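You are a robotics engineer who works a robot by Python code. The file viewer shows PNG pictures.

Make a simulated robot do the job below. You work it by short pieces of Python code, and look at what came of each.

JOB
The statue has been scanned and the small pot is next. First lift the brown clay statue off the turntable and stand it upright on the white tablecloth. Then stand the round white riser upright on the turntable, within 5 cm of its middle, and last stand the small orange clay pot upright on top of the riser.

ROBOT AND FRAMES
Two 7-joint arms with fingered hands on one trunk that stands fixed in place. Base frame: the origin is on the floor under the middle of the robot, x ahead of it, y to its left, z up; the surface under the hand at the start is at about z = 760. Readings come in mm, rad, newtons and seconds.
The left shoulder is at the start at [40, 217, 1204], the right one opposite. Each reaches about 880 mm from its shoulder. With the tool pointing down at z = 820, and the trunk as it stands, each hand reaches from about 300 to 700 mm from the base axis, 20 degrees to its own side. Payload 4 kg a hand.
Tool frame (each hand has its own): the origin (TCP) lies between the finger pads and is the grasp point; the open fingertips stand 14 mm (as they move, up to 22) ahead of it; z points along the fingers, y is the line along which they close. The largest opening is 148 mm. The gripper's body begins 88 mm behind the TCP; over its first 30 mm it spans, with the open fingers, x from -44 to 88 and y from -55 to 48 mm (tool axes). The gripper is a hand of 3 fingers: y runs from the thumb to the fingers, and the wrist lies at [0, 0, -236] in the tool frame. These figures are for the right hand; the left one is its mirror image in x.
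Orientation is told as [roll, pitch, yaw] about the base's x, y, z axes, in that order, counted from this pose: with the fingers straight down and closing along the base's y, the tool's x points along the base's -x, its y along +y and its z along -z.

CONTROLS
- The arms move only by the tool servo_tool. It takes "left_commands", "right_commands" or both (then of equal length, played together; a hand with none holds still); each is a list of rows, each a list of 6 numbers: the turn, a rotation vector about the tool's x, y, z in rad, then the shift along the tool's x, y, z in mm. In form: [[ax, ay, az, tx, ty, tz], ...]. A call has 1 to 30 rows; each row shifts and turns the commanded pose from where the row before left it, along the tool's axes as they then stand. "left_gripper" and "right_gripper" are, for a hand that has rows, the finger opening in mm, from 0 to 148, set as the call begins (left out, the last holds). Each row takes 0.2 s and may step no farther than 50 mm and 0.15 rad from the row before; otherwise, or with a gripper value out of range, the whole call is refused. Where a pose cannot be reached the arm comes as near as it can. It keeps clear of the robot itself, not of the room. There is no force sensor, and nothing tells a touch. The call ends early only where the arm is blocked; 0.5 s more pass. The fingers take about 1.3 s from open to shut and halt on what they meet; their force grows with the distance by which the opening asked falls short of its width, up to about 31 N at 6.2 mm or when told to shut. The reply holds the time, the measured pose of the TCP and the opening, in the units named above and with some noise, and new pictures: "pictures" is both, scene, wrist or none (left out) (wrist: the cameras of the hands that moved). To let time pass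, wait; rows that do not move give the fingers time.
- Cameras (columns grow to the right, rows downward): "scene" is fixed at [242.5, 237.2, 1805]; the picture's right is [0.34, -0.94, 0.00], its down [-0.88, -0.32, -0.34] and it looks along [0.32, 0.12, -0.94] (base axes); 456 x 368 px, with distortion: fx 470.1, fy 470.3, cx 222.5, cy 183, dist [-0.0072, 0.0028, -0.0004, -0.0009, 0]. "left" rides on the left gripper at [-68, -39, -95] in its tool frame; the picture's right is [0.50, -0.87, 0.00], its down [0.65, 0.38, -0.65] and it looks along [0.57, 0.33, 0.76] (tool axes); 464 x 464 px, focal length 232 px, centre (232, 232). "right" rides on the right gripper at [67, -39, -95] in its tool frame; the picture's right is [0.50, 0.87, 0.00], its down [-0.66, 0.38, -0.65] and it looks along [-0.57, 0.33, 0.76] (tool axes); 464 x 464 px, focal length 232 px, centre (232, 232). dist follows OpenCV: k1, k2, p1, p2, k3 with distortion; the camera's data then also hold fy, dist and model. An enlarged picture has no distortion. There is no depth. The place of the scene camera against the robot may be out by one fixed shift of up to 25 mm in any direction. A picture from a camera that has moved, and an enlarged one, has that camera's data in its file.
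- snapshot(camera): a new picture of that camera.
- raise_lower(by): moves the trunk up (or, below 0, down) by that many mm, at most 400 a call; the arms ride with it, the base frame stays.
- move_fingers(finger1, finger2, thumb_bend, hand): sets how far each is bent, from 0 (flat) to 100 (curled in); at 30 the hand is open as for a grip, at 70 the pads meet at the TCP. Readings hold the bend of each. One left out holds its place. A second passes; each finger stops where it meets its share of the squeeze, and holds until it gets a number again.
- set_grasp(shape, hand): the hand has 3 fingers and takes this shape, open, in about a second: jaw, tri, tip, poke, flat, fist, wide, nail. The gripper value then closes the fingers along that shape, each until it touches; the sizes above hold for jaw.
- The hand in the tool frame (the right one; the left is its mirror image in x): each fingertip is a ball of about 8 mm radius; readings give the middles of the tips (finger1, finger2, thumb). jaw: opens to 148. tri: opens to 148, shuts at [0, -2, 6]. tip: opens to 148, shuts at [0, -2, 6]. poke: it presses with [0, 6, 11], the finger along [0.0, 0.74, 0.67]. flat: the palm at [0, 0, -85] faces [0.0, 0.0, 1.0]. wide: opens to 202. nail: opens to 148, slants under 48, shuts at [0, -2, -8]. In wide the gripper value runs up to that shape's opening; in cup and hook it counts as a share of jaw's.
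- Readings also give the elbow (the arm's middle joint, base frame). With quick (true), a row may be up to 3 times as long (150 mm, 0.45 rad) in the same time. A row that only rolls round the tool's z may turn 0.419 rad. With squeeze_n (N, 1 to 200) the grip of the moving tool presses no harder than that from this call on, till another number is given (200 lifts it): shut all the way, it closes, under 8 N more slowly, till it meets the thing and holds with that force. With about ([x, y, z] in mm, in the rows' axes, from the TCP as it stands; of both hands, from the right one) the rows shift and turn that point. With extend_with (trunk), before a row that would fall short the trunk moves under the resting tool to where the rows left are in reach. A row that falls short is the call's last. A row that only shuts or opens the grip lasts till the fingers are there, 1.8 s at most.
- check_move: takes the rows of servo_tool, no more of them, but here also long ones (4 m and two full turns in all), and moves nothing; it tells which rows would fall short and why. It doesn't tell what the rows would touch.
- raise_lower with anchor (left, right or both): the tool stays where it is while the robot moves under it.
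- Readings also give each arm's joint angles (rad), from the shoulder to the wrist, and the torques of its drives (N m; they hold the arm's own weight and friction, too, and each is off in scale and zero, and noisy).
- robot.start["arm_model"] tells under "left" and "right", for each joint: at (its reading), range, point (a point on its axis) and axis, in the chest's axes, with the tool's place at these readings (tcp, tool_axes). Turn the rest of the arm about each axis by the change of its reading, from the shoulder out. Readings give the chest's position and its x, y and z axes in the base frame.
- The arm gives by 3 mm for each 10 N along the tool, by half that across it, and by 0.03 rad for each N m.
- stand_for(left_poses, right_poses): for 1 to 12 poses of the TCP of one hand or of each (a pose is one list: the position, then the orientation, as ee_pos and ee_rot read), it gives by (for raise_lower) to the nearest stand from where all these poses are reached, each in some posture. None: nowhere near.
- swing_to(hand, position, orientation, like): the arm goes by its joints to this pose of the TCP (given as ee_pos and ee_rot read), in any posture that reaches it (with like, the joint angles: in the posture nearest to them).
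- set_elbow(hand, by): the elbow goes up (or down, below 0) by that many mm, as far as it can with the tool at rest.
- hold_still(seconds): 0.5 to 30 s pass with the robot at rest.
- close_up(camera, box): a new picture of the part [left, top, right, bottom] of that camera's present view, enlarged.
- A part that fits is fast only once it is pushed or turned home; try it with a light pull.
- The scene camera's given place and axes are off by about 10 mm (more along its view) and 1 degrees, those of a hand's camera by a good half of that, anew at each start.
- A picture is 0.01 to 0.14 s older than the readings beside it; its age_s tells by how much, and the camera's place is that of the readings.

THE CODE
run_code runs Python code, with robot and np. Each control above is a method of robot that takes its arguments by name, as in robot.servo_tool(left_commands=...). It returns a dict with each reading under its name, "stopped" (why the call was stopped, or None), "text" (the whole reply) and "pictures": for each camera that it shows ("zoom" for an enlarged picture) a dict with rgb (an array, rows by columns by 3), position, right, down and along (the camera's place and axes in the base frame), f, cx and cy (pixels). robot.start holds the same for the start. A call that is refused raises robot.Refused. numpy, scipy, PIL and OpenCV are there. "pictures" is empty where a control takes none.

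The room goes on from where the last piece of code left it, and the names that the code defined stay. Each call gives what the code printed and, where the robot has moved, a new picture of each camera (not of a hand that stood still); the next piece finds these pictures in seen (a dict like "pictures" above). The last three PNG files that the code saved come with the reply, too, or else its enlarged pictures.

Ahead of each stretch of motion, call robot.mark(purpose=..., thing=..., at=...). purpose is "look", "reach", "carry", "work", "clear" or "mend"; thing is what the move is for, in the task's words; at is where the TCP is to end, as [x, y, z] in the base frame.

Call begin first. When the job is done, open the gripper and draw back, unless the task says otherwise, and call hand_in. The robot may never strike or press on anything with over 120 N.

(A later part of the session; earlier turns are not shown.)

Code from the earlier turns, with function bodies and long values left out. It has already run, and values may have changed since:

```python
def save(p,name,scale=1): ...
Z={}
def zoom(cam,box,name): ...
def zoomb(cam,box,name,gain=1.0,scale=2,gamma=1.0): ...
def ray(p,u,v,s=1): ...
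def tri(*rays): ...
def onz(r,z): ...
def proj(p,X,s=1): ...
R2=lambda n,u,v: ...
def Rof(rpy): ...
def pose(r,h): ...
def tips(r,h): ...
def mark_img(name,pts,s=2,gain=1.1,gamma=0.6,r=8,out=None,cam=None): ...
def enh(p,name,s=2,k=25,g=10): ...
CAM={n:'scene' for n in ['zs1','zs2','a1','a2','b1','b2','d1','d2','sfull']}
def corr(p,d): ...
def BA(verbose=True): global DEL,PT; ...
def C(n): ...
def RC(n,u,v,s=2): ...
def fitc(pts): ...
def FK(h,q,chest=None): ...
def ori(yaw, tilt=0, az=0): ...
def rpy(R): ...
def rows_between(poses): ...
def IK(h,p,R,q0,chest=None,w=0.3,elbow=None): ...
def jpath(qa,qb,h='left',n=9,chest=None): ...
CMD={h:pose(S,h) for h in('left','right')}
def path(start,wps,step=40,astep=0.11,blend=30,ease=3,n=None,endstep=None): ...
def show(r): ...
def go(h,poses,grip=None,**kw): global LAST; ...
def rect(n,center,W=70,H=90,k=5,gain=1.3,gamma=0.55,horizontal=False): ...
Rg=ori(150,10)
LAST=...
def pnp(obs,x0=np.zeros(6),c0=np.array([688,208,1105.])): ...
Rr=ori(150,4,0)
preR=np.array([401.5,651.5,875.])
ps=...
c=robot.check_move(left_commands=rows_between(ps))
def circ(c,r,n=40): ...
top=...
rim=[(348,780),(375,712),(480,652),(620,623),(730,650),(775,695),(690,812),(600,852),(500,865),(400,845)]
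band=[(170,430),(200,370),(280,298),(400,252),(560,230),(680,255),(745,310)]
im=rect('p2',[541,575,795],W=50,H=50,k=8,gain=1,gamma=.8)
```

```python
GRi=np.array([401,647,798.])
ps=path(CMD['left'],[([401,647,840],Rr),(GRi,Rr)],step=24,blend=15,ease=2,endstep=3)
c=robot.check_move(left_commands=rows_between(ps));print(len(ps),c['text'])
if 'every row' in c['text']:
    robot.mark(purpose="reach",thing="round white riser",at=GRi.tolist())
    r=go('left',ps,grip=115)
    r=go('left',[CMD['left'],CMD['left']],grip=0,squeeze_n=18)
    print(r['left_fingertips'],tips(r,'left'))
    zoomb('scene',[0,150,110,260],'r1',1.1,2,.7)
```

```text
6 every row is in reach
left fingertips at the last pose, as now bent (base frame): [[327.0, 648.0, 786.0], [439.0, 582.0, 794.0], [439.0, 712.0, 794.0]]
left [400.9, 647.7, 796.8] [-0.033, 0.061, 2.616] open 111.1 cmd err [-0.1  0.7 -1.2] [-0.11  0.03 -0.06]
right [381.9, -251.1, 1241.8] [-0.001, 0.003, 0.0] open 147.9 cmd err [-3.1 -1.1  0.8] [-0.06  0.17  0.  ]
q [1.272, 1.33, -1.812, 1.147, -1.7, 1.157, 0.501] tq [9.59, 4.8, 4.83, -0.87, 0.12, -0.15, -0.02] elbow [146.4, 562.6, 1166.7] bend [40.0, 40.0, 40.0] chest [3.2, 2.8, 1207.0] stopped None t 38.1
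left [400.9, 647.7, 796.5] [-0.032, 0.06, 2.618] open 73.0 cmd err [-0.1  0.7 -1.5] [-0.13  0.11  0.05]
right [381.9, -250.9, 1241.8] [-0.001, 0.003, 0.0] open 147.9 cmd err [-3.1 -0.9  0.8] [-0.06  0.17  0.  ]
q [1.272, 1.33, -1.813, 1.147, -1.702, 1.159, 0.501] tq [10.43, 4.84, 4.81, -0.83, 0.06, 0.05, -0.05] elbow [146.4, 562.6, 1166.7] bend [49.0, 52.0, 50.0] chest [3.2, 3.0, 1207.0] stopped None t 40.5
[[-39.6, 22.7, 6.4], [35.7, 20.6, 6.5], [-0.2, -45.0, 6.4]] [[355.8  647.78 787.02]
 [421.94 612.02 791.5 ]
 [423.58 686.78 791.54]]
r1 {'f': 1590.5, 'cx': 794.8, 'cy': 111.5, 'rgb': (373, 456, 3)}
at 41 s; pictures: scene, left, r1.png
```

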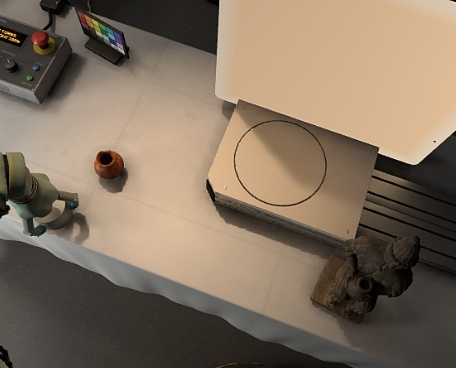

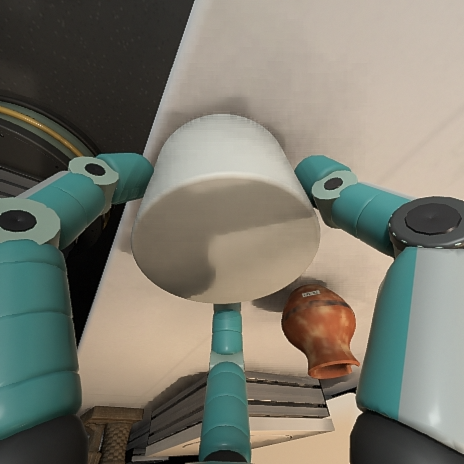

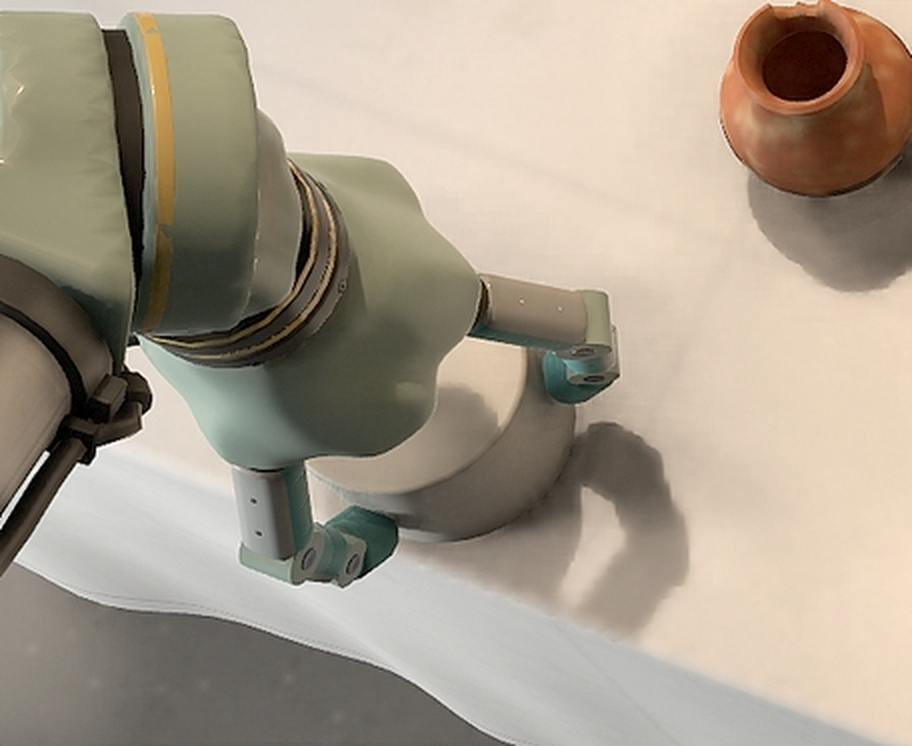

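```python
Z['L8']=seen['left'];CAM['L8']='left';GRr=LAST
hov=np.array([665.5,212,892.])
ps=path(CMD['left'],[([404,642,918],Rr),([662,219,928],Rr),(hov,Rr)],step=42,blend=35,ease=3,endstep=4)
print(np.array([p for p,_ in ps]).round(0))
c=robot.check_move(left_commands=rows_between(ps));print(len(ps),c['text'])
if 'every row' in c['text']:
    robot.mark(purpose="carry",thing="round white riser",at=hov.tolist())
    r=go('left',ps)
    print(r['left_fingertips'])
    zoomb('right',[265,215,365,315],'s1',1.1,2,.7);CAM['s1']='right'
```

```text
[[401. 647. 798.]
 [401. 646. 811.]
 [402. 645. 838.]
 [403. 644. 877.]
 [408. 635. 908.]
 [424. 610. 919.]
 [444. 576. 920.]
 [465. 542. 920.]
 [486. 508. 921.]
 [506. 474. 922.]
 [527. 441. 923.]
 [547. 407. 924.]
 [568. 373. 924.]
 [589. 339. 925.]
 [609. 306. 926.]
 [630. 272. 927.]
 [650. 239. 926.]
 [661. 221. 916.]
 [665. 214. 902.]
 [666. 212. 892.]]
20 every row is in reach
left fingertips at the last pose, as now bent (base frame): [[620.0, 212.0, 883.0], [687.0, 176.0, 887.0], [689.0, 251.0, 887.0]]
left [666.8, 212.7, 892.7] [-0.036, 0.061, 2.615] open 72.9 cmd err [1.3 0.7 0.7] [ 0.04 -0.06 -0.11]
right [382.5, -252.8, 1240.9] [0.001, 0.003, 0.0] open 147.9 cmd err [-2.5 -2.8 -0.1] [ 0.06  0.17 -0.  ]
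q [1.494, 0.365, -1.719, 0.869, -2.014, 1.576, 1.091] tq [22.94, 0.57, 5.17, -0.06, 0.07, -0.19, -0.05] elbow [389.6, 318.9, 1177.4] bend [49.0, 52.0, 50.0] chest [6.5, -2.1, 1209.2] stopped None t 45.5
[[-39.6, 22.7, 6.4], [36.3, 21.3, 4.6], [-0.2, -45.0, 6.4]]
s1 {'f': 1075.1, 'cx': -153.1, 'cy': 78.9, 'rgb': (464, 464, 3)}
at 46 s; pictures: scene, left, s1.png
```

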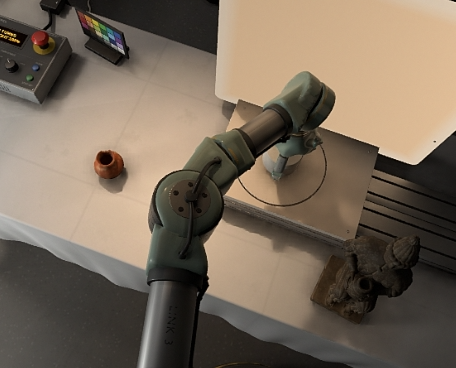

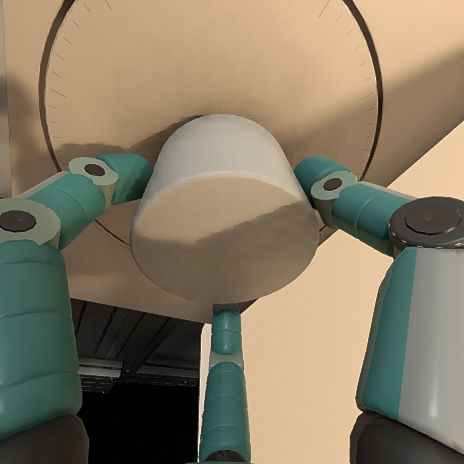

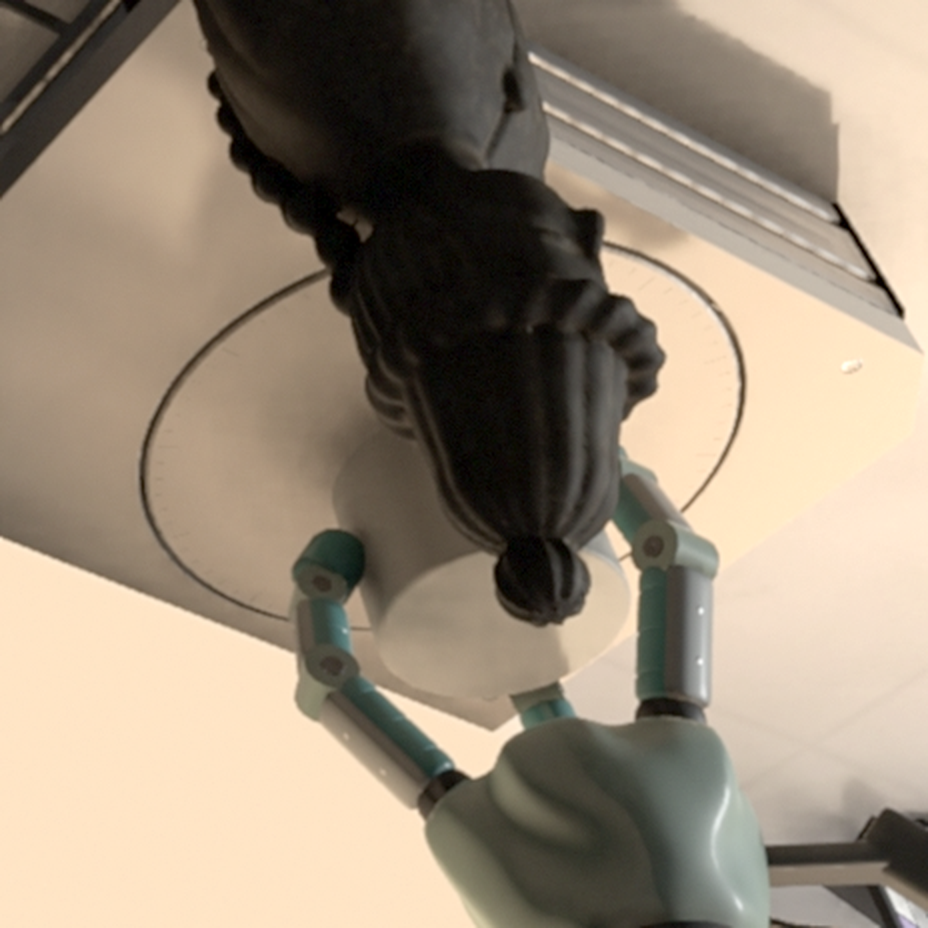

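```python
Z['L9']=seen['left'];CAM['L9']='left'
ring=[(71,0),(52,35),(42,90),(48,140),(58,170),(110,230),(348,0),(370,45),(380,100),(372,155)]
for z in(836,838,840,842): print(z,fitc([onz(RC('L9',u,v,1),z) for u,v in ring]))
bot=[(170,136),(190,120),(218,114),(245,118),(270,133)]
for z in(852,854,856): print(z,fitc([onz(RC('L9',u,v,1),z) for u,v in bot]))
mark_img(None,list(circ([665.3,213,838.3],101.3,80))+list(circ([666,214,854.5],40))+list(circ([666,214,913.5],40)),cam=C('L9'),out='t1',r=0.1,gain=1,gamma=.9)
```

```text
836 (array([667.27, 211.13]), np.float64(103.2), np.float64(1.2))
838 (array([666.72, 212.05]), np.float64(101.8), np.float64(1.2))
840 (array([666.16, 212.98]), np.float64(100.4), np.float64(1.2))
842 (array([665.61, 213.9 ]), np.float64(98.9), np.float64(1.2))
852 (array([667.4 , 212.39]), np.float64(40.5), np.float64(0.3))
854 (array([666.77, 213.42]), np.float64(39.8), np.float64(0.3))
856 (array([666.15, 214.44]), np.float64(39.2), np.float64(0.3))
at 46 s; pictures: t1.png
```

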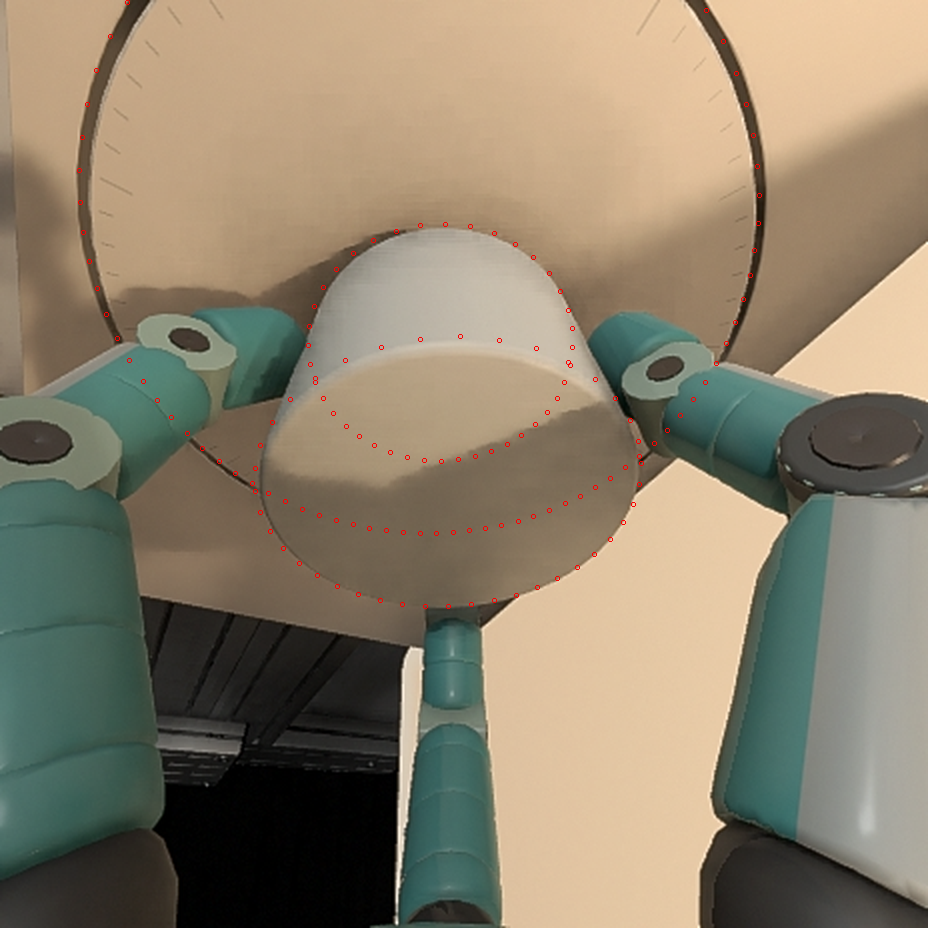

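```python
ps=[CMD['left']]+[(np.array([665,212,z]),Rr) for z in(887,882,878.5,876.8,875.8)]
robot.mark(purpose="carry",thing="round white riser",at=[665,212,876])
r=go('left',ps)
Z['L10']=robot.snapshot(camera='left')['pictures']['left'];CAM['L10']='left'
mark_img(None,list(circ([665.3,213,838.3],101.3,80))+list(circ([666,213.5,838.5],40)),cam=C('L10'),out='t2',r=0.1,gain=1,gamma=.9)
```

```text
left [666.3, 213.2, 876.9] [-0.034, 0.059, 2.616] open 72.9 cmd err [1.3 1.2 1.1] [-0.01  0.1  -0.06]
right [382.1, -253.0, 1241.1] [0.001, 0.001, 0.0] open 147.9 cmd err [-2.9 -3.   0.1] [ 0.06  0.06 -0.  ]
q [1.47, 0.36, -1.717, 0.855, -2.016, 1.555, 1.094] tq [19.83, -0.4, 3.88, 0.14, 0.28, 0.16, -0.06] elbow [390.7, 316.0, 1171.2] bend [50.0, 52.0, 50.0] chest [6.0, -2.3, 1209.3] stopped None t 46.8
at 47 s; pictures: scene, left, t2.png
```

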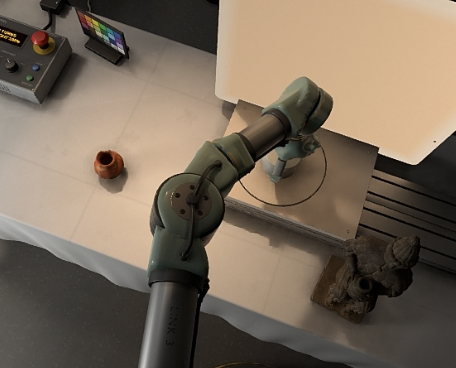

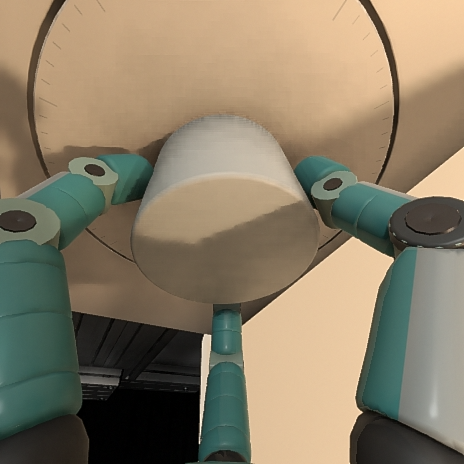

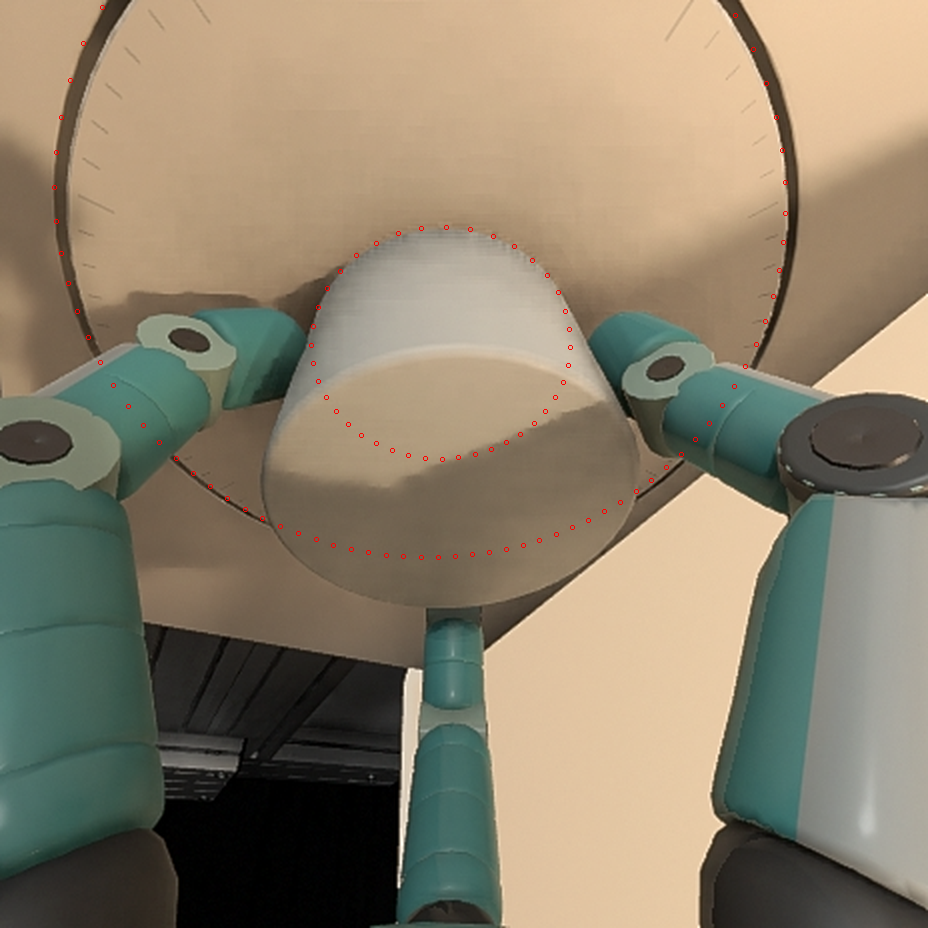

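```python
robot.mark(purpose="clear",thing="round white riser",at=[665,212,876])
r=go('left',[CMD['left'],CMD['left']],grip=112)
preP=np.array([541,572.5,862.])
ps=path(CMD['left'],[([663,214,955],Rr),([620,340,950],Rr),([543,568,900],Rr),(preP,Rr)],step=42,blend=25,ease=2,endstep=3)
print(np.array([p for p,_ in ps]).round(0))
c=robot.check_move(left_commands=rows_between(ps));print(len(ps),c['text'])
if 'every row' in c['text'] and r['left_opening']>100:
    robot.mark(purpose="reach",thing="small orange clay pot",at=preP.tolist())
    r=go('left',ps)
```

```text
left [665.4, 213.0, 875.8] [-0.034, 0.062, 2.617] open 108.0 cmd err [0.4 1.  0. ] [-0.09 -0.05  0.  ]
right [382.3, -252.9, 1241.0] [0.001, 0.003, 0.0] open 147.9 cmd err [-2.7 -2.9  0. ] [ 0.06  0.17 -0.  ]
q [1.464, 0.36, -1.716, 0.855, -2.018, 1.55, 1.098] tq [21.55, 0.2, 4.49, 0.04, 0.05, -0.08, -0.06] elbow [388.9, 318.0, 1170.7] bend [40.0, 40.0, 41.0] chest [6.1, -2.3, 1209.2] stopped None t 52.0
[[665. 212. 876.]
 [664. 213. 896.]
 [663. 214. 935.]
 [656. 233. 954.]
 [644. 271. 953.]
 [631. 308. 951.]
 [618. 346. 948.]
 [606. 382. 941.]
 [593. 419. 933.]
 [581. 456. 925.]
 [568. 493. 916.]
 [556. 530. 908.]
 [545. 562. 895.]
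 [542. 571. 875.]
 [541. 572. 862.]]
15 every row is in reach
left fingertips at the last pose, as now bent (base frame): [[478.0, 573.0, 851.0], [573.0, 518.0, 858.0], [573.0, 628.0, 858.0]]
left [541.2, 571.5, 861.6] [-0.034, 0.063, 2.615] open 107.9 cmd err [ 0.2 -1.  -0.4] [-0.12 -0.1  -0.11]
right [381.9, -251.1, 1241.0] [-0.001, 0.003, 0.0] open 147.9 cmd err [-3.1 -1.1  0. ] [-0.06  0.17  0.  ]
q [1.414, 1.004, -1.721, 0.887, -1.862, 1.452, 0.499] tq [15.86, 1.9, 4.47, -0.24, 0.0, -0.06, -0.01] elbow [259.1, 512.5, 1168.6] bend [40.0, 40.0, 41.0] chest [4.7, 1.2, 1210.3] stopped None t 56.2
at 56 s; pictures: scene, left
```

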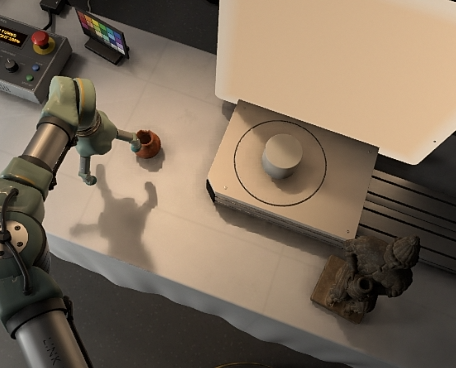

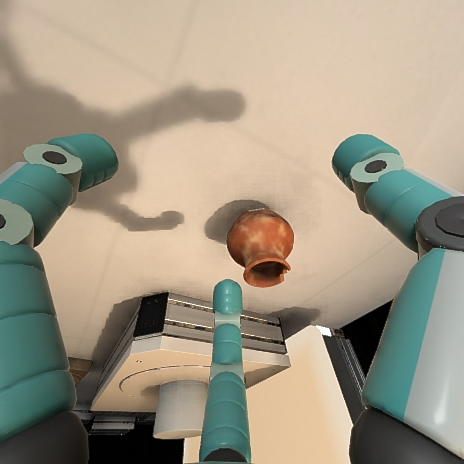

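```python
Z['L11']=seen['left'];CAM['L11']='left'
zoomb('left',[218,200,308,290],'u1',1.0,2,.8);CAM['u1']='left'
zoomb('scene',[105,105,195,185],'u2',1.1,2,.7);CAM['u2']='scene'
zoomb('scene',[225,110,335,215],'u3',1.1,2,.7);CAM['u3']='scene'
import time
def potpx(p):
    a=p['rgb'].astype(float);m=(a[...,0]>1.7*a[...,1])&(a[...,0]>70)&(a[...,1]>1.2*a[...,2]);m[:190]=False;m[300:]=False
    v,u=np.nonzero(m);return u.mean().round(2),v.mean().round(2),len(u)
print(potpx(Z['L11']))
time.sleep(1)
r=robot.snapshot(camera='left');print(potpx(r['pictures']['left']),r.get('time'))
```

```text
u1 {'f': 1194.5, 'cx': 72.2, 'cy': 165.0, 'rgb': (464, 464, 3)}
u2 {'f': 2190.6, 'cx': 565.6, 'cy': 363.2, 'rgb': (373, 456, 3)}
u3 {'f': 1667.0, 'cx': 23.7, 'cy': 258.7, 'rgb': (373, 456, 3)}
(np.float64(261.99), np.float64(247.54), 2026)
(np.float64(261.92), np.float64(247.47), 2032) None
at 56 s; pictures: u1.png, u2.png, u3.png
```

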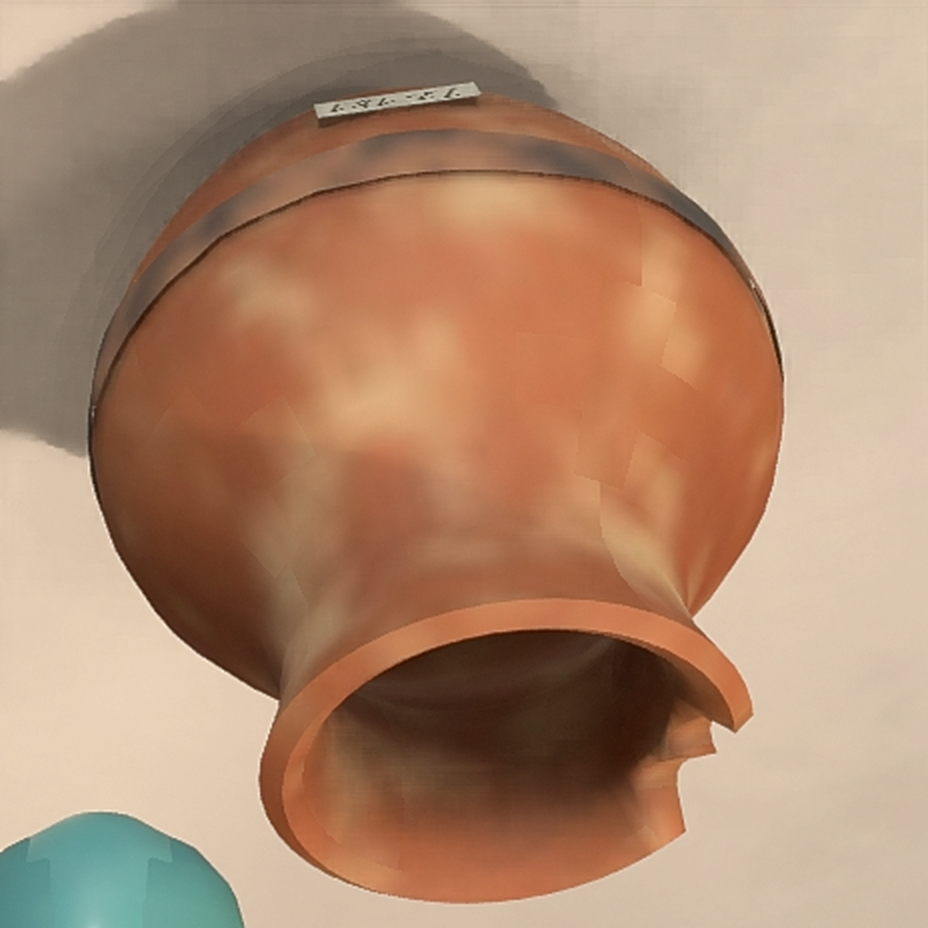

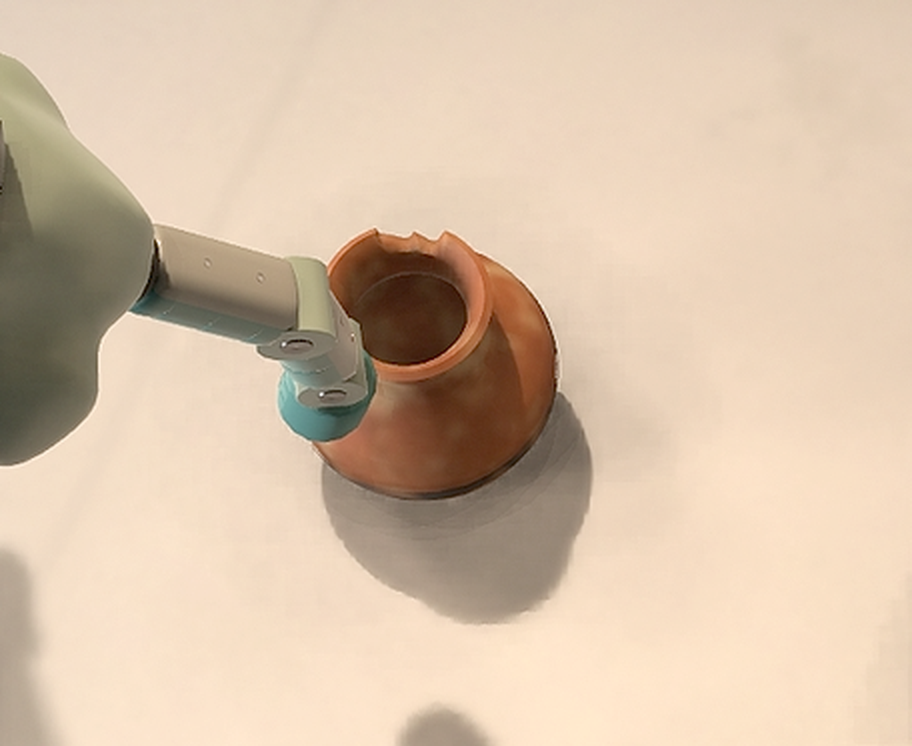

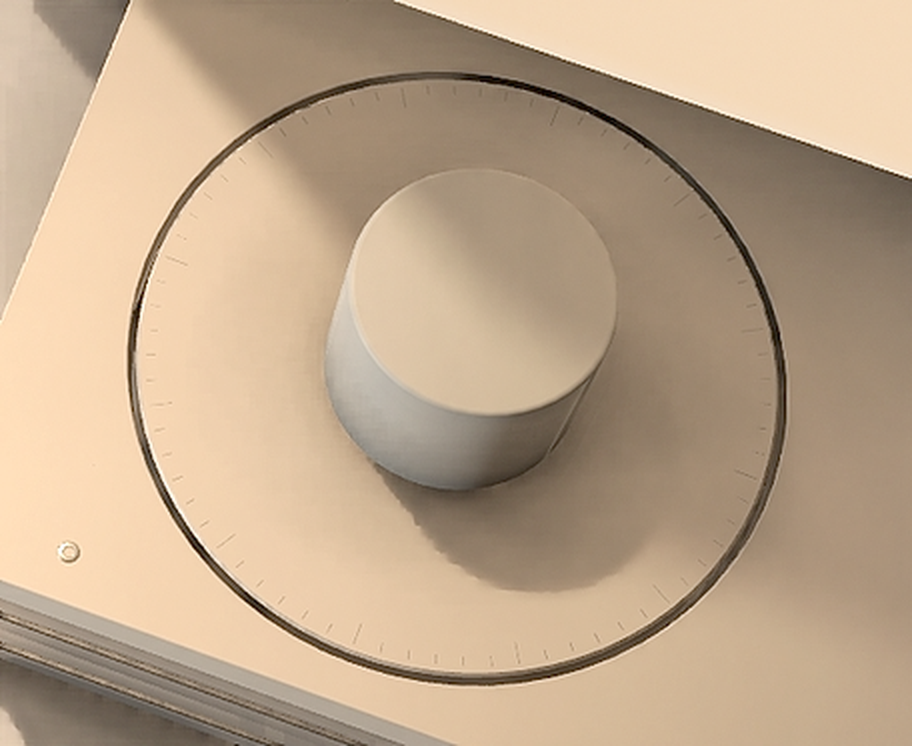

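```python
rim=[(259,780),(285,705),(380,632),(540,598),(670,622),(752,712),(640,858),(560,890),(460,903),(320,872)]
for z in(826,828,830): print('rim',z,fitc([onz(RC('u1',u,v),z) for u,v in rim]))
band=[(97,405),(130,335),(220,240),(330,188),(460,171),(620,187),(720,245),(775,350)]
for z in(786,789,792): print('band',z,fitc([onz(RC('u1',u,v),z) for u,v in band]))
print('scene rim',fitc([onz(RC('u2',u,v),828.5) for u,v in[(375,229),(340,255),(385,379),(430,377),(480,340),(494,295),(475,250),(447,232)]]))
print('riser bot',fitc([onz(RC('u3',u,v),838.3) for u,v in[(325,365),(340,425),(390,472),(455,490),(520,477),(555,450)]]))
for z in(895,898,901):print('riser top',z,fitc([onz(RC('u3',u,v),z) for u,v in[(351,285),(385,205),(480,169),(580,207),(617,295),(580,383),(490,415),(395,380)]]))
```

```text
rim 826 (array([620.88, 510.82]), np.float64(21.6), np.float64(0.3))
rim 828 (array([618.97, 512.86]), np.float64(21.3), np.float64(0.3))
rim 830 (array([617.07, 514.91]), np.float64(20.9), np.float64(0.3))
band 786 (array([621.  , 511.13]), np.float64(34.0), np.float64(0.6))
band 789 (array([618.83, 513.45]), np.float64(33.4), np.float64(0.6))
band 792 (array([616.66, 515.76]), np.float64(32.7), np.float64(0.5))
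scene rim (array([617.82, 515.64]), np.float64(20.7), np.float64(0.3))
riser bot (array([663.36, 214.53]), np.float64(39.9), np.float64(0.4))
riser top 895 (array([665.34, 214.2 ]), np.float64(39.4), np.float64(0.8))
riser top 898 (array([663.9 , 214.24]), np.float64(39.3), np.float64(0.8))
riser top 901 (array([662.46, 214.28]), np.float64(39.2), np.float64(0.8))
at 56 s; pictures: none, as the robot has not moved
```

```python
Rp=ori(150,11,27)
GP=np.array([617,513.3,792.5])
ps=path(CMD['left'],[([611,512,868],Rp),(GP,Rp)],step=28,blend=18,ease=2,endstep=3)
for p,R in ps: 
    t=np.array([p+R@np.array(x) for x in LAST['left_fingertips']]);print(p.round(0),np.linalg.norm(t[:,:2]-[618,514],axis=1).round(0),t[:,2].round(0))
c=robot.check_move(left_commands=rows_between(ps));print(len(ps),c['text'])
if 'every row' in c['text']:
    robot.mark(purpose="reach",thing="small orange clay pot",at=GP.tolist())
    r=go('left',ps)
    Z['L12']=robot.snapshot(camera='left')['pictures']['left'];CAM['L12']='left'
    mark_img(None,list(circ([618,514,829],21))+list(circ([618,514,789.5],33.3)),cam=C('L12'),out='v1',r=0.1,gain=1,gamma=.9)
```

```text
[541. 572. 862.] [152.  45. 123.] [851. 859. 859.]
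[551. 564. 863.] [139.  35. 111.] [851. 859. 861.]
[570. 547. 865.] [115.  27.  90.] [851. 861. 865.]
[590. 530. 866.] [92. 39. 72.] [851. 862. 868.]
[607. 516. 864.] [73. 57. 61.] [847. 859. 868.]
[613. 512. 844.] [67. 63. 60.] [827. 839. 849.]
[615. 513. 818.] [65. 63. 62.] [801. 813. 823.]
[616. 513. 801.] [63. 64. 63.] [784. 796. 806.]
[617. 513. 792.] [62. 64. 63.] [775. 788. 797.]
9 every row is in reach
left fingertips at the last pose, as now bent (base frame): [[555.0, 514.0, 776.0], [649.0, 459.0, 787.0], [649.0, 569.0, 797.0]]
left [617.8, 514.1, 792.8] [-0.159, 0.103, 2.607] open 107.9 cmd err [0.8 0.8 0.3] [-0.1   0.13 -0.16]
right [381.9, -251.5, 1241.3] [0.001, 0.001, 0.0] open 147.9 cmd err [-3.1 -1.5  0.3] [ 0.06  0.06 -0.  ]
q [1.281, 0.75, -1.667, 0.682, -1.897, 1.225, 0.668] tq [17.78, 3.67, 3.57, -0.11, -0.08, -0.28, 0.01] elbow [313.1, 447.4, 1121.5] bend [40.0, 40.0, 41.0] chest [6.7, 0.6, 1204.7] stopped None t 58.3
at 58 s; pictures: scene, left, v1.png
```

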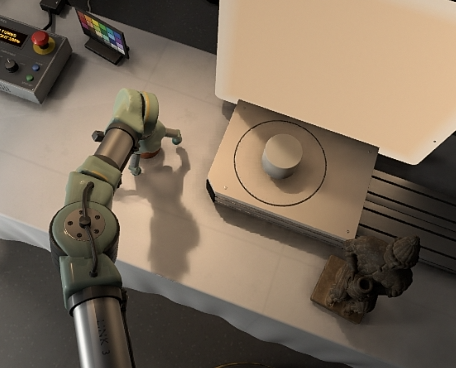

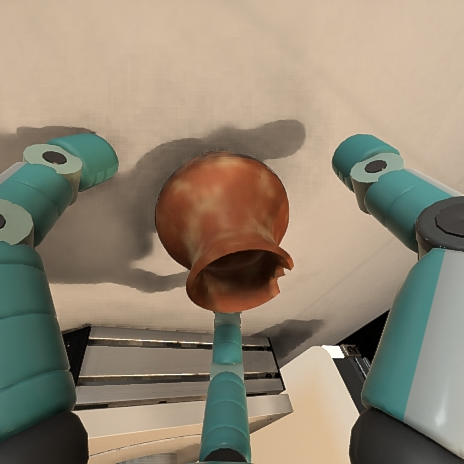

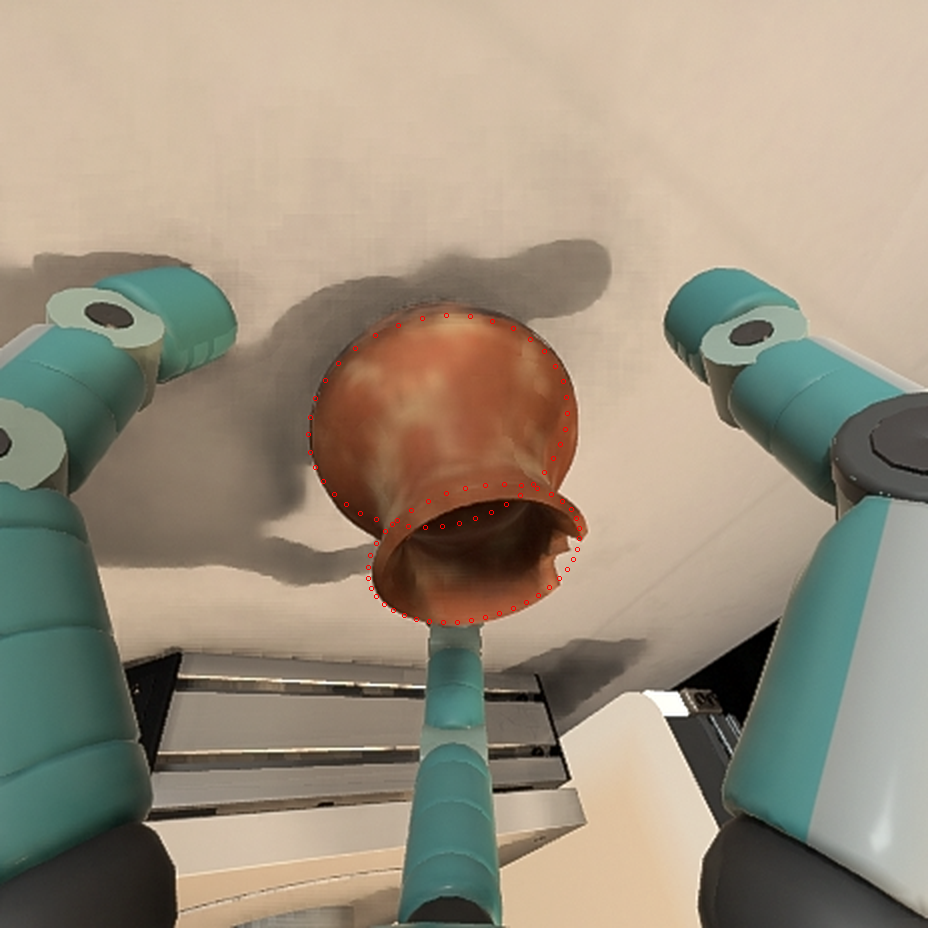

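```python
robot.mark(purpose="reach",thing="small orange clay pot",at=GP.tolist())
r=go('left',[CMD['left'],CMD['left']],grip=0,squeeze_n=10)
print(r['left_fingertips'],tips(r,'left'));GRp=LAST
Z['L13']=robot.snapshot(camera='left')['pictures']['left'];CAM['L13']='left'
mark_img(None,list(circ([618,514,829],21))+list(circ([618,514,789.5],33.3)),cam=C('L13'),out='v2',r=0.1,gain=1,gamma=.9)
```

```text
left [617.3, 514.2, 792.3] [-0.16, 0.103, 2.607] open 60.0 cmd err [ 0.3  0.9 -0.2] [-0.05  0.1  -0.16]
right [382.0, -251.3, 1241.0] [-0.001, 0.003, 0.0] open 147.9 cmd err [-3.  -1.3  0. ] [-0.06  0.17  0.  ]
q [1.279, 0.752, -1.667, 0.688, -1.899, 1.223, 0.672] tq [18.3, 3.1, 3.93, -0.49, 0.01, -0.19, -0.03] elbow [312.4, 444.2, 1119.3] bend [54.0, 56.0, 53.0] chest [6.8, 0.6, 1204.8] stopped None t 61.0
[[-33.4, 19.1, 6.6], [30.4, 17.5, 5.1], [0.4, -38.5, 6.4]] [[580.49 515.31 779.36]
 [635.62 484.22 787.64]
 [637.54 547.57 792.16]]
at 61 s; pictures: scene, left, v2.png
```

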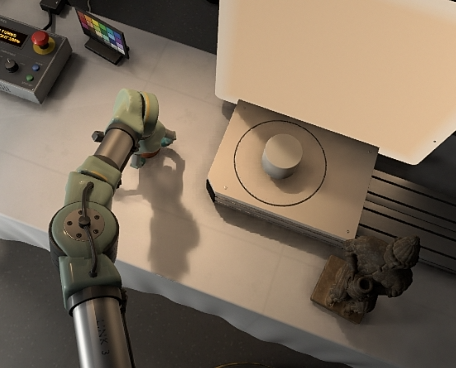

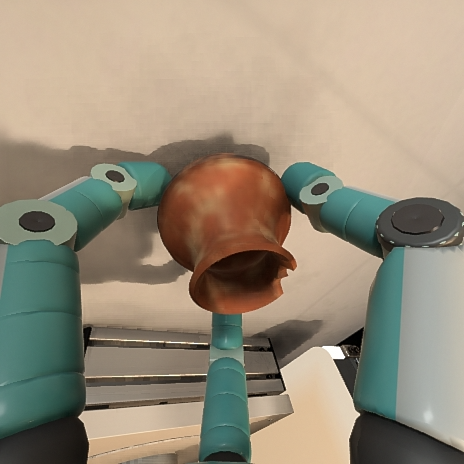

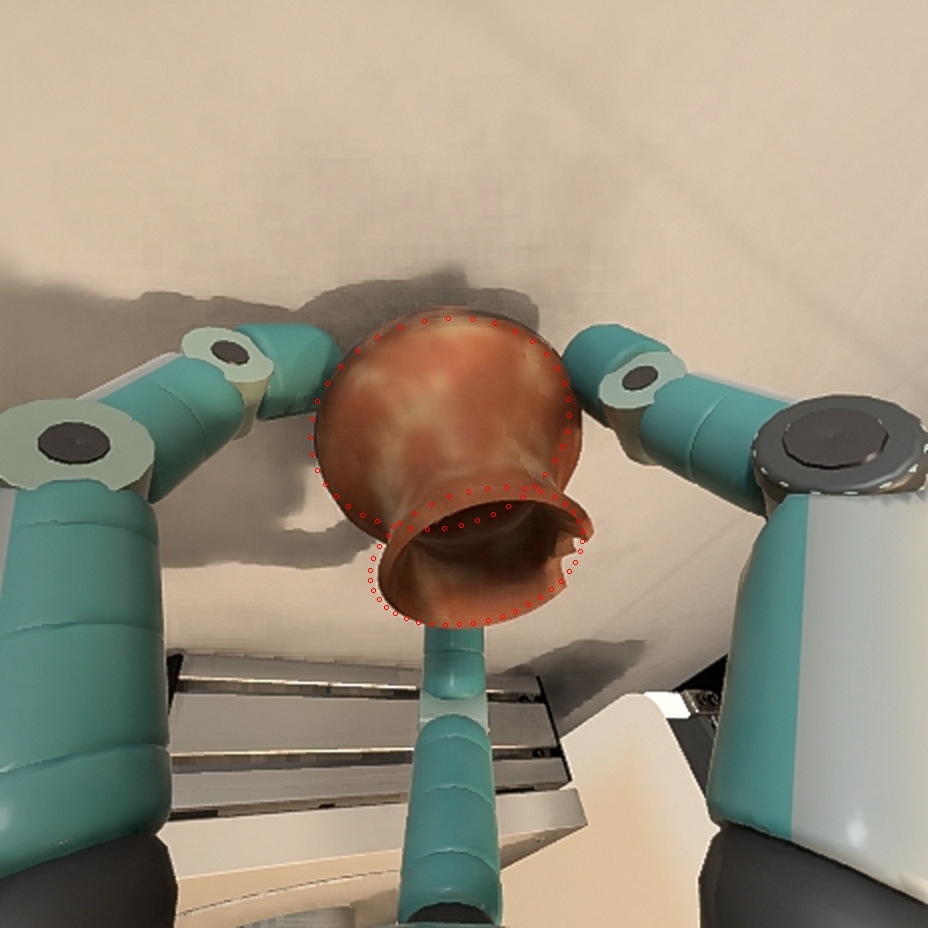

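```python
hov=np.array([664.3,212.5,949.])
ps=path(CMD['left'],[([618,506,880],Rp),([635,400,968],Rp),([663,218,978],Rp),(hov,Rp)],step=38,blend=30,ease=3,endstep=4)
print(np.array([p for p,_ in ps]).round(0))
c=robot.check_move(left_commands=rows_between(ps));print(len(ps),c['text'])
if 'every row' in c['text']:
    robot.mark(purpose="carry",thing="small orange clay pot",at=hov.tolist())
    r=go('left',ps)
    print(r['left_fingertips'])
    Z['L14']=robot.snapshot(camera='left')['pictures']['left'];CAM['L14']='left'
    d=np.array(r['left_ee_pos'])-GRp['left_ee_pos']
    mark_img(None,list(circ([618,514,829]+d,21))+list(circ([618,514,789.5]+d,33.3))+list(circ([666,213.5,898.3],40))+list(circ([666,213.5,838.3],40)),cam=C('L14'),out='w1',r=0.1,gain=1,gamma=.9)
    zoomb('right',[275,240,375,340],'w2',1.1,2,.7);CAM['w2']='right'
    zoomb('scene',[225,100,335,205],'w3',1.1,2,.7);CAM['w3']='scene'
```

```text
[[617. 513. 792.]
 [617. 512. 804.]
 [617. 510. 828.]
 [618. 506. 862.]
 [620. 491. 891.]
 [625. 465. 914.]
 [629. 438. 936.]
 [633. 411. 957.]
 [638. 380. 968.]
 [643. 345. 971.]
 [649. 311. 973.]
 [654. 276. 975.]
 [659. 242. 976.]
 [663. 222. 969.]
 [664. 214. 958.]
 [664. 212. 949.]]
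16 every row is in reach
left fingertips at the last pose, as now bent (base frame): [[628.0, 214.0, 936.0], [682.0, 183.0, 944.0], [684.0, 247.0, 949.0]]
left [664.1, 211.2, 948.9] [-0.16, 0.103, 2.607] open 60.0 cmd err [-0.2 -1.3 -0.1] [-0.05  0.1  -0.16]
right [380.8, -252.5, 1242.3] [0.001, 0.001, 0.0] open 147.9 cmd err [-4.2 -2.5  1.3] [ 0.06  0.06 -0.  ]
q [1.613, 0.426, -1.742, 1.11, -2.138, 1.639, 1.255] tq [21.66, -0.36, 5.68, -0.69, -0.07, -0.16, -0.08] elbow [386.6, 340.9, 1214.6] bend [54.0, 56.0, 53.0] chest [6.4, -0.5, 1204.2] stopped None t 64.6
[[-33.4, 19.1, 6.6], [30.4, 17.5, 5.1], [0.4, -38.5, 6.4]]
w2 {'f': 1075.1, 'cx': -199.5, 'cy': -37.1, 'rgb': (464, 464, 3)}
w3 {'f': 1667.0, 'cx': 23.7, 'cy': 294.3, 'rgb': (373, 456, 3)}
at 65 s; pictures: scene, left, w1.png, w2.png, w3.png
```

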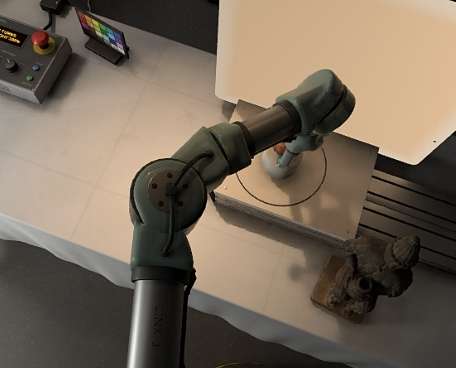

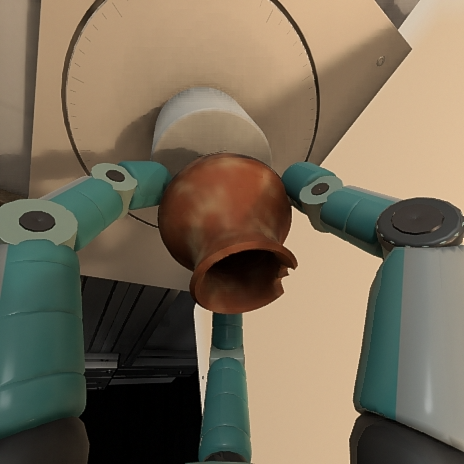

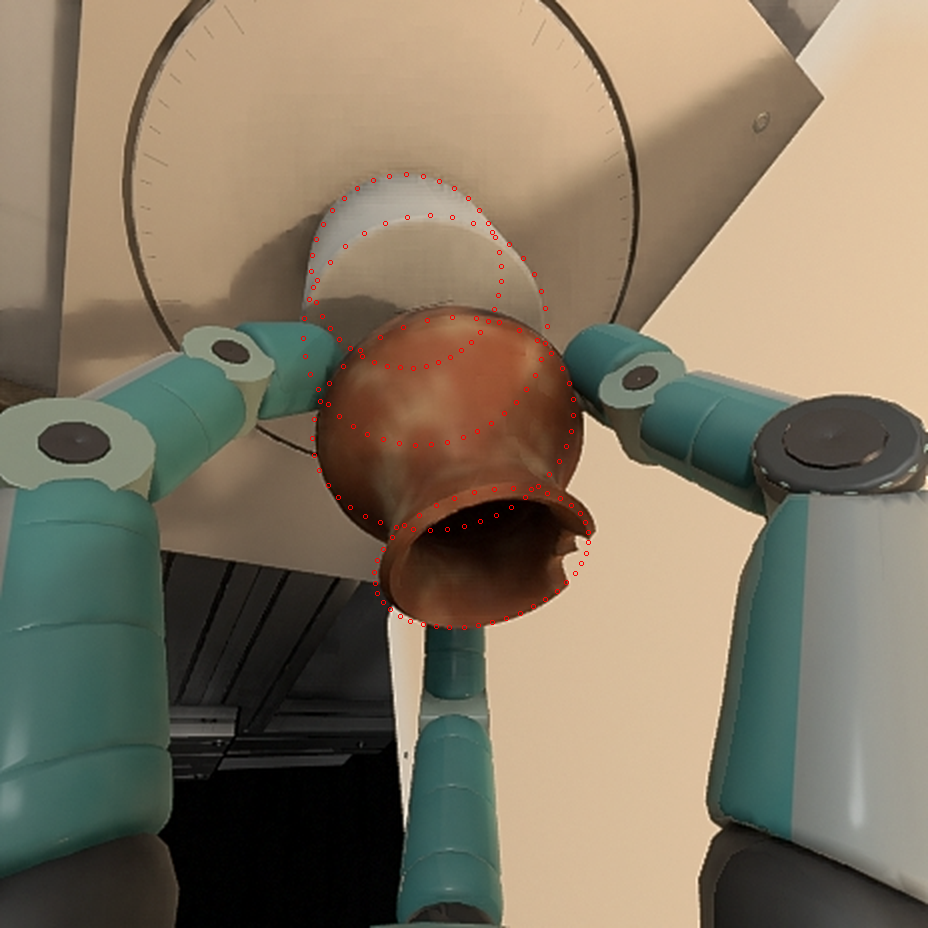

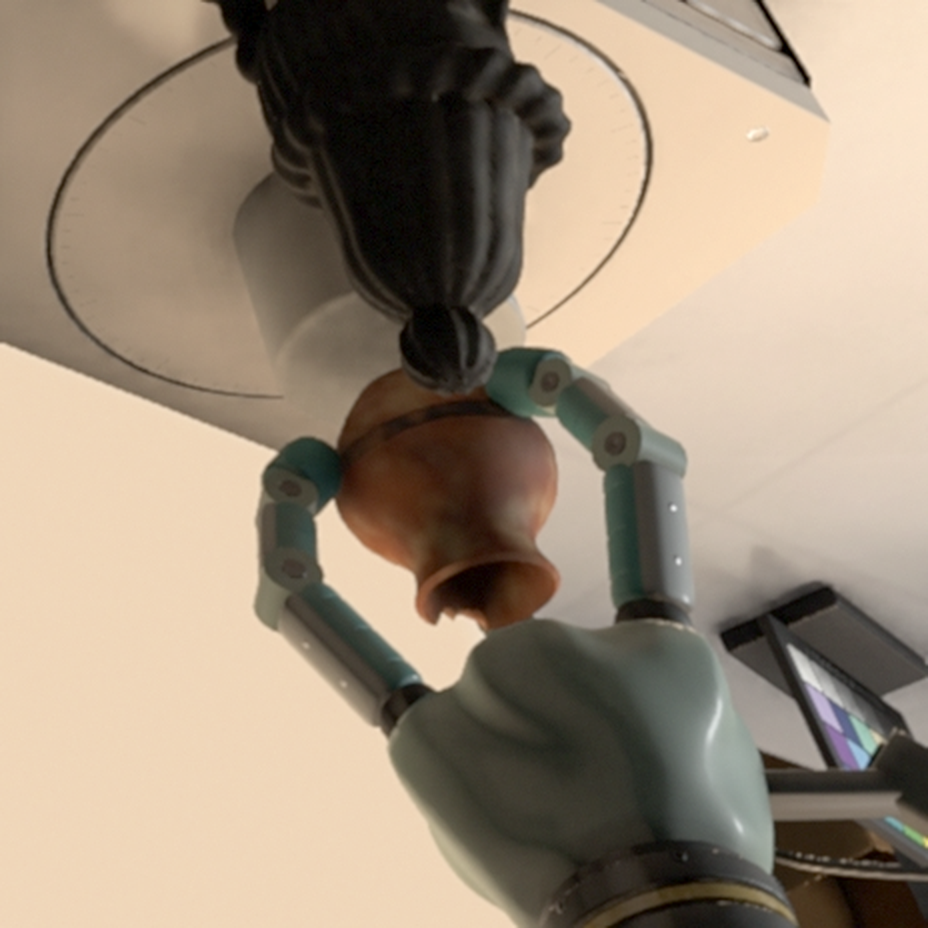

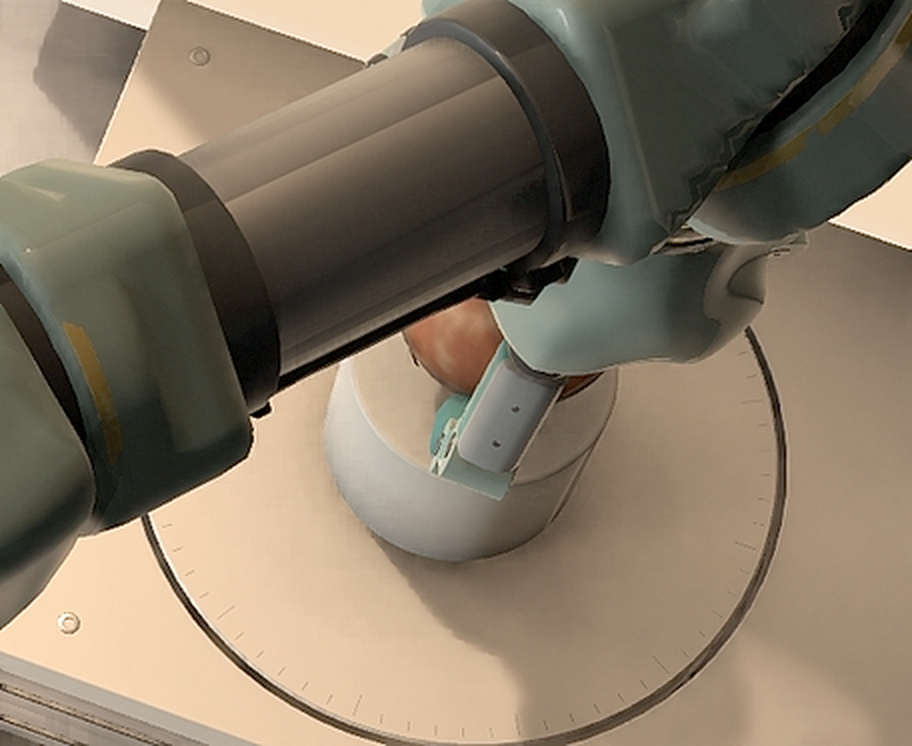

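```python
ps=[CMD['left']]+[(np.array([664.6,y,z]),Rp) for y,z in((213,944),(213.5,938.5),(213.5,935),(213.5,933),(213.5,931.6))]
robot.mark(purpose="carry",thing="small orange clay pot",at=[664.6,213.5,931.6])
r=go('left',ps)
print(r['left_fingertips'])
zoomb('right',[275,240,375,340],'x2',1.1,2,.7);CAM['x2']='right'
Z['L15']=robot.snapshot(camera='left')['pictures']['left'];CAM['L15']='left'
d=np.array(r['left_ee_pos'])-GRp['left_ee_pos'];print(d)
mark_img(None,list(circ([618,514,829]+d,21))+list(circ([666,213.5,898.3],40)),cam=C('L15'),out='x1',r=0.1,gain=1,gamma=.9)
```

```text
left [664.5, 211.4, 933.2] [-0.162, 0.103, 2.605] open 60.0 cmd err [-0.1 -2.1  1.6] [ 0.05  0.04 -0.26]
right [380.8, -252.6, 1242.2] [0.001, 0.001, 0.0] open 147.9 cmd err [-4.2 -2.6  1.2] [ 0.06  0.06 -0.  ]
q [1.583, 0.422, -1.742, 1.101, -2.147, 1.611, 1.267] tq [20.9, 0.01, 4.84, 0.18, 0.04, 0.06, 0.01] elbow [384.5, 336.4, 1203.9] bend [54.0, 56.0, 53.0] chest [6.2, -0.5, 1204.2] stopped None t 66.3
[[-33.4, 19.1, 6.6], [30.4, 17.5, 5.1], [0.4, -38.5, 6.4]]
x2 {'f': 1075.1, 'cx': -199.5, 'cy': -37.1, 'rgb': (464, 464, 3)}
[  47.2 -302.8  140.9]
at 66 s; pictures: scene, left, x2.png, x1.png
```

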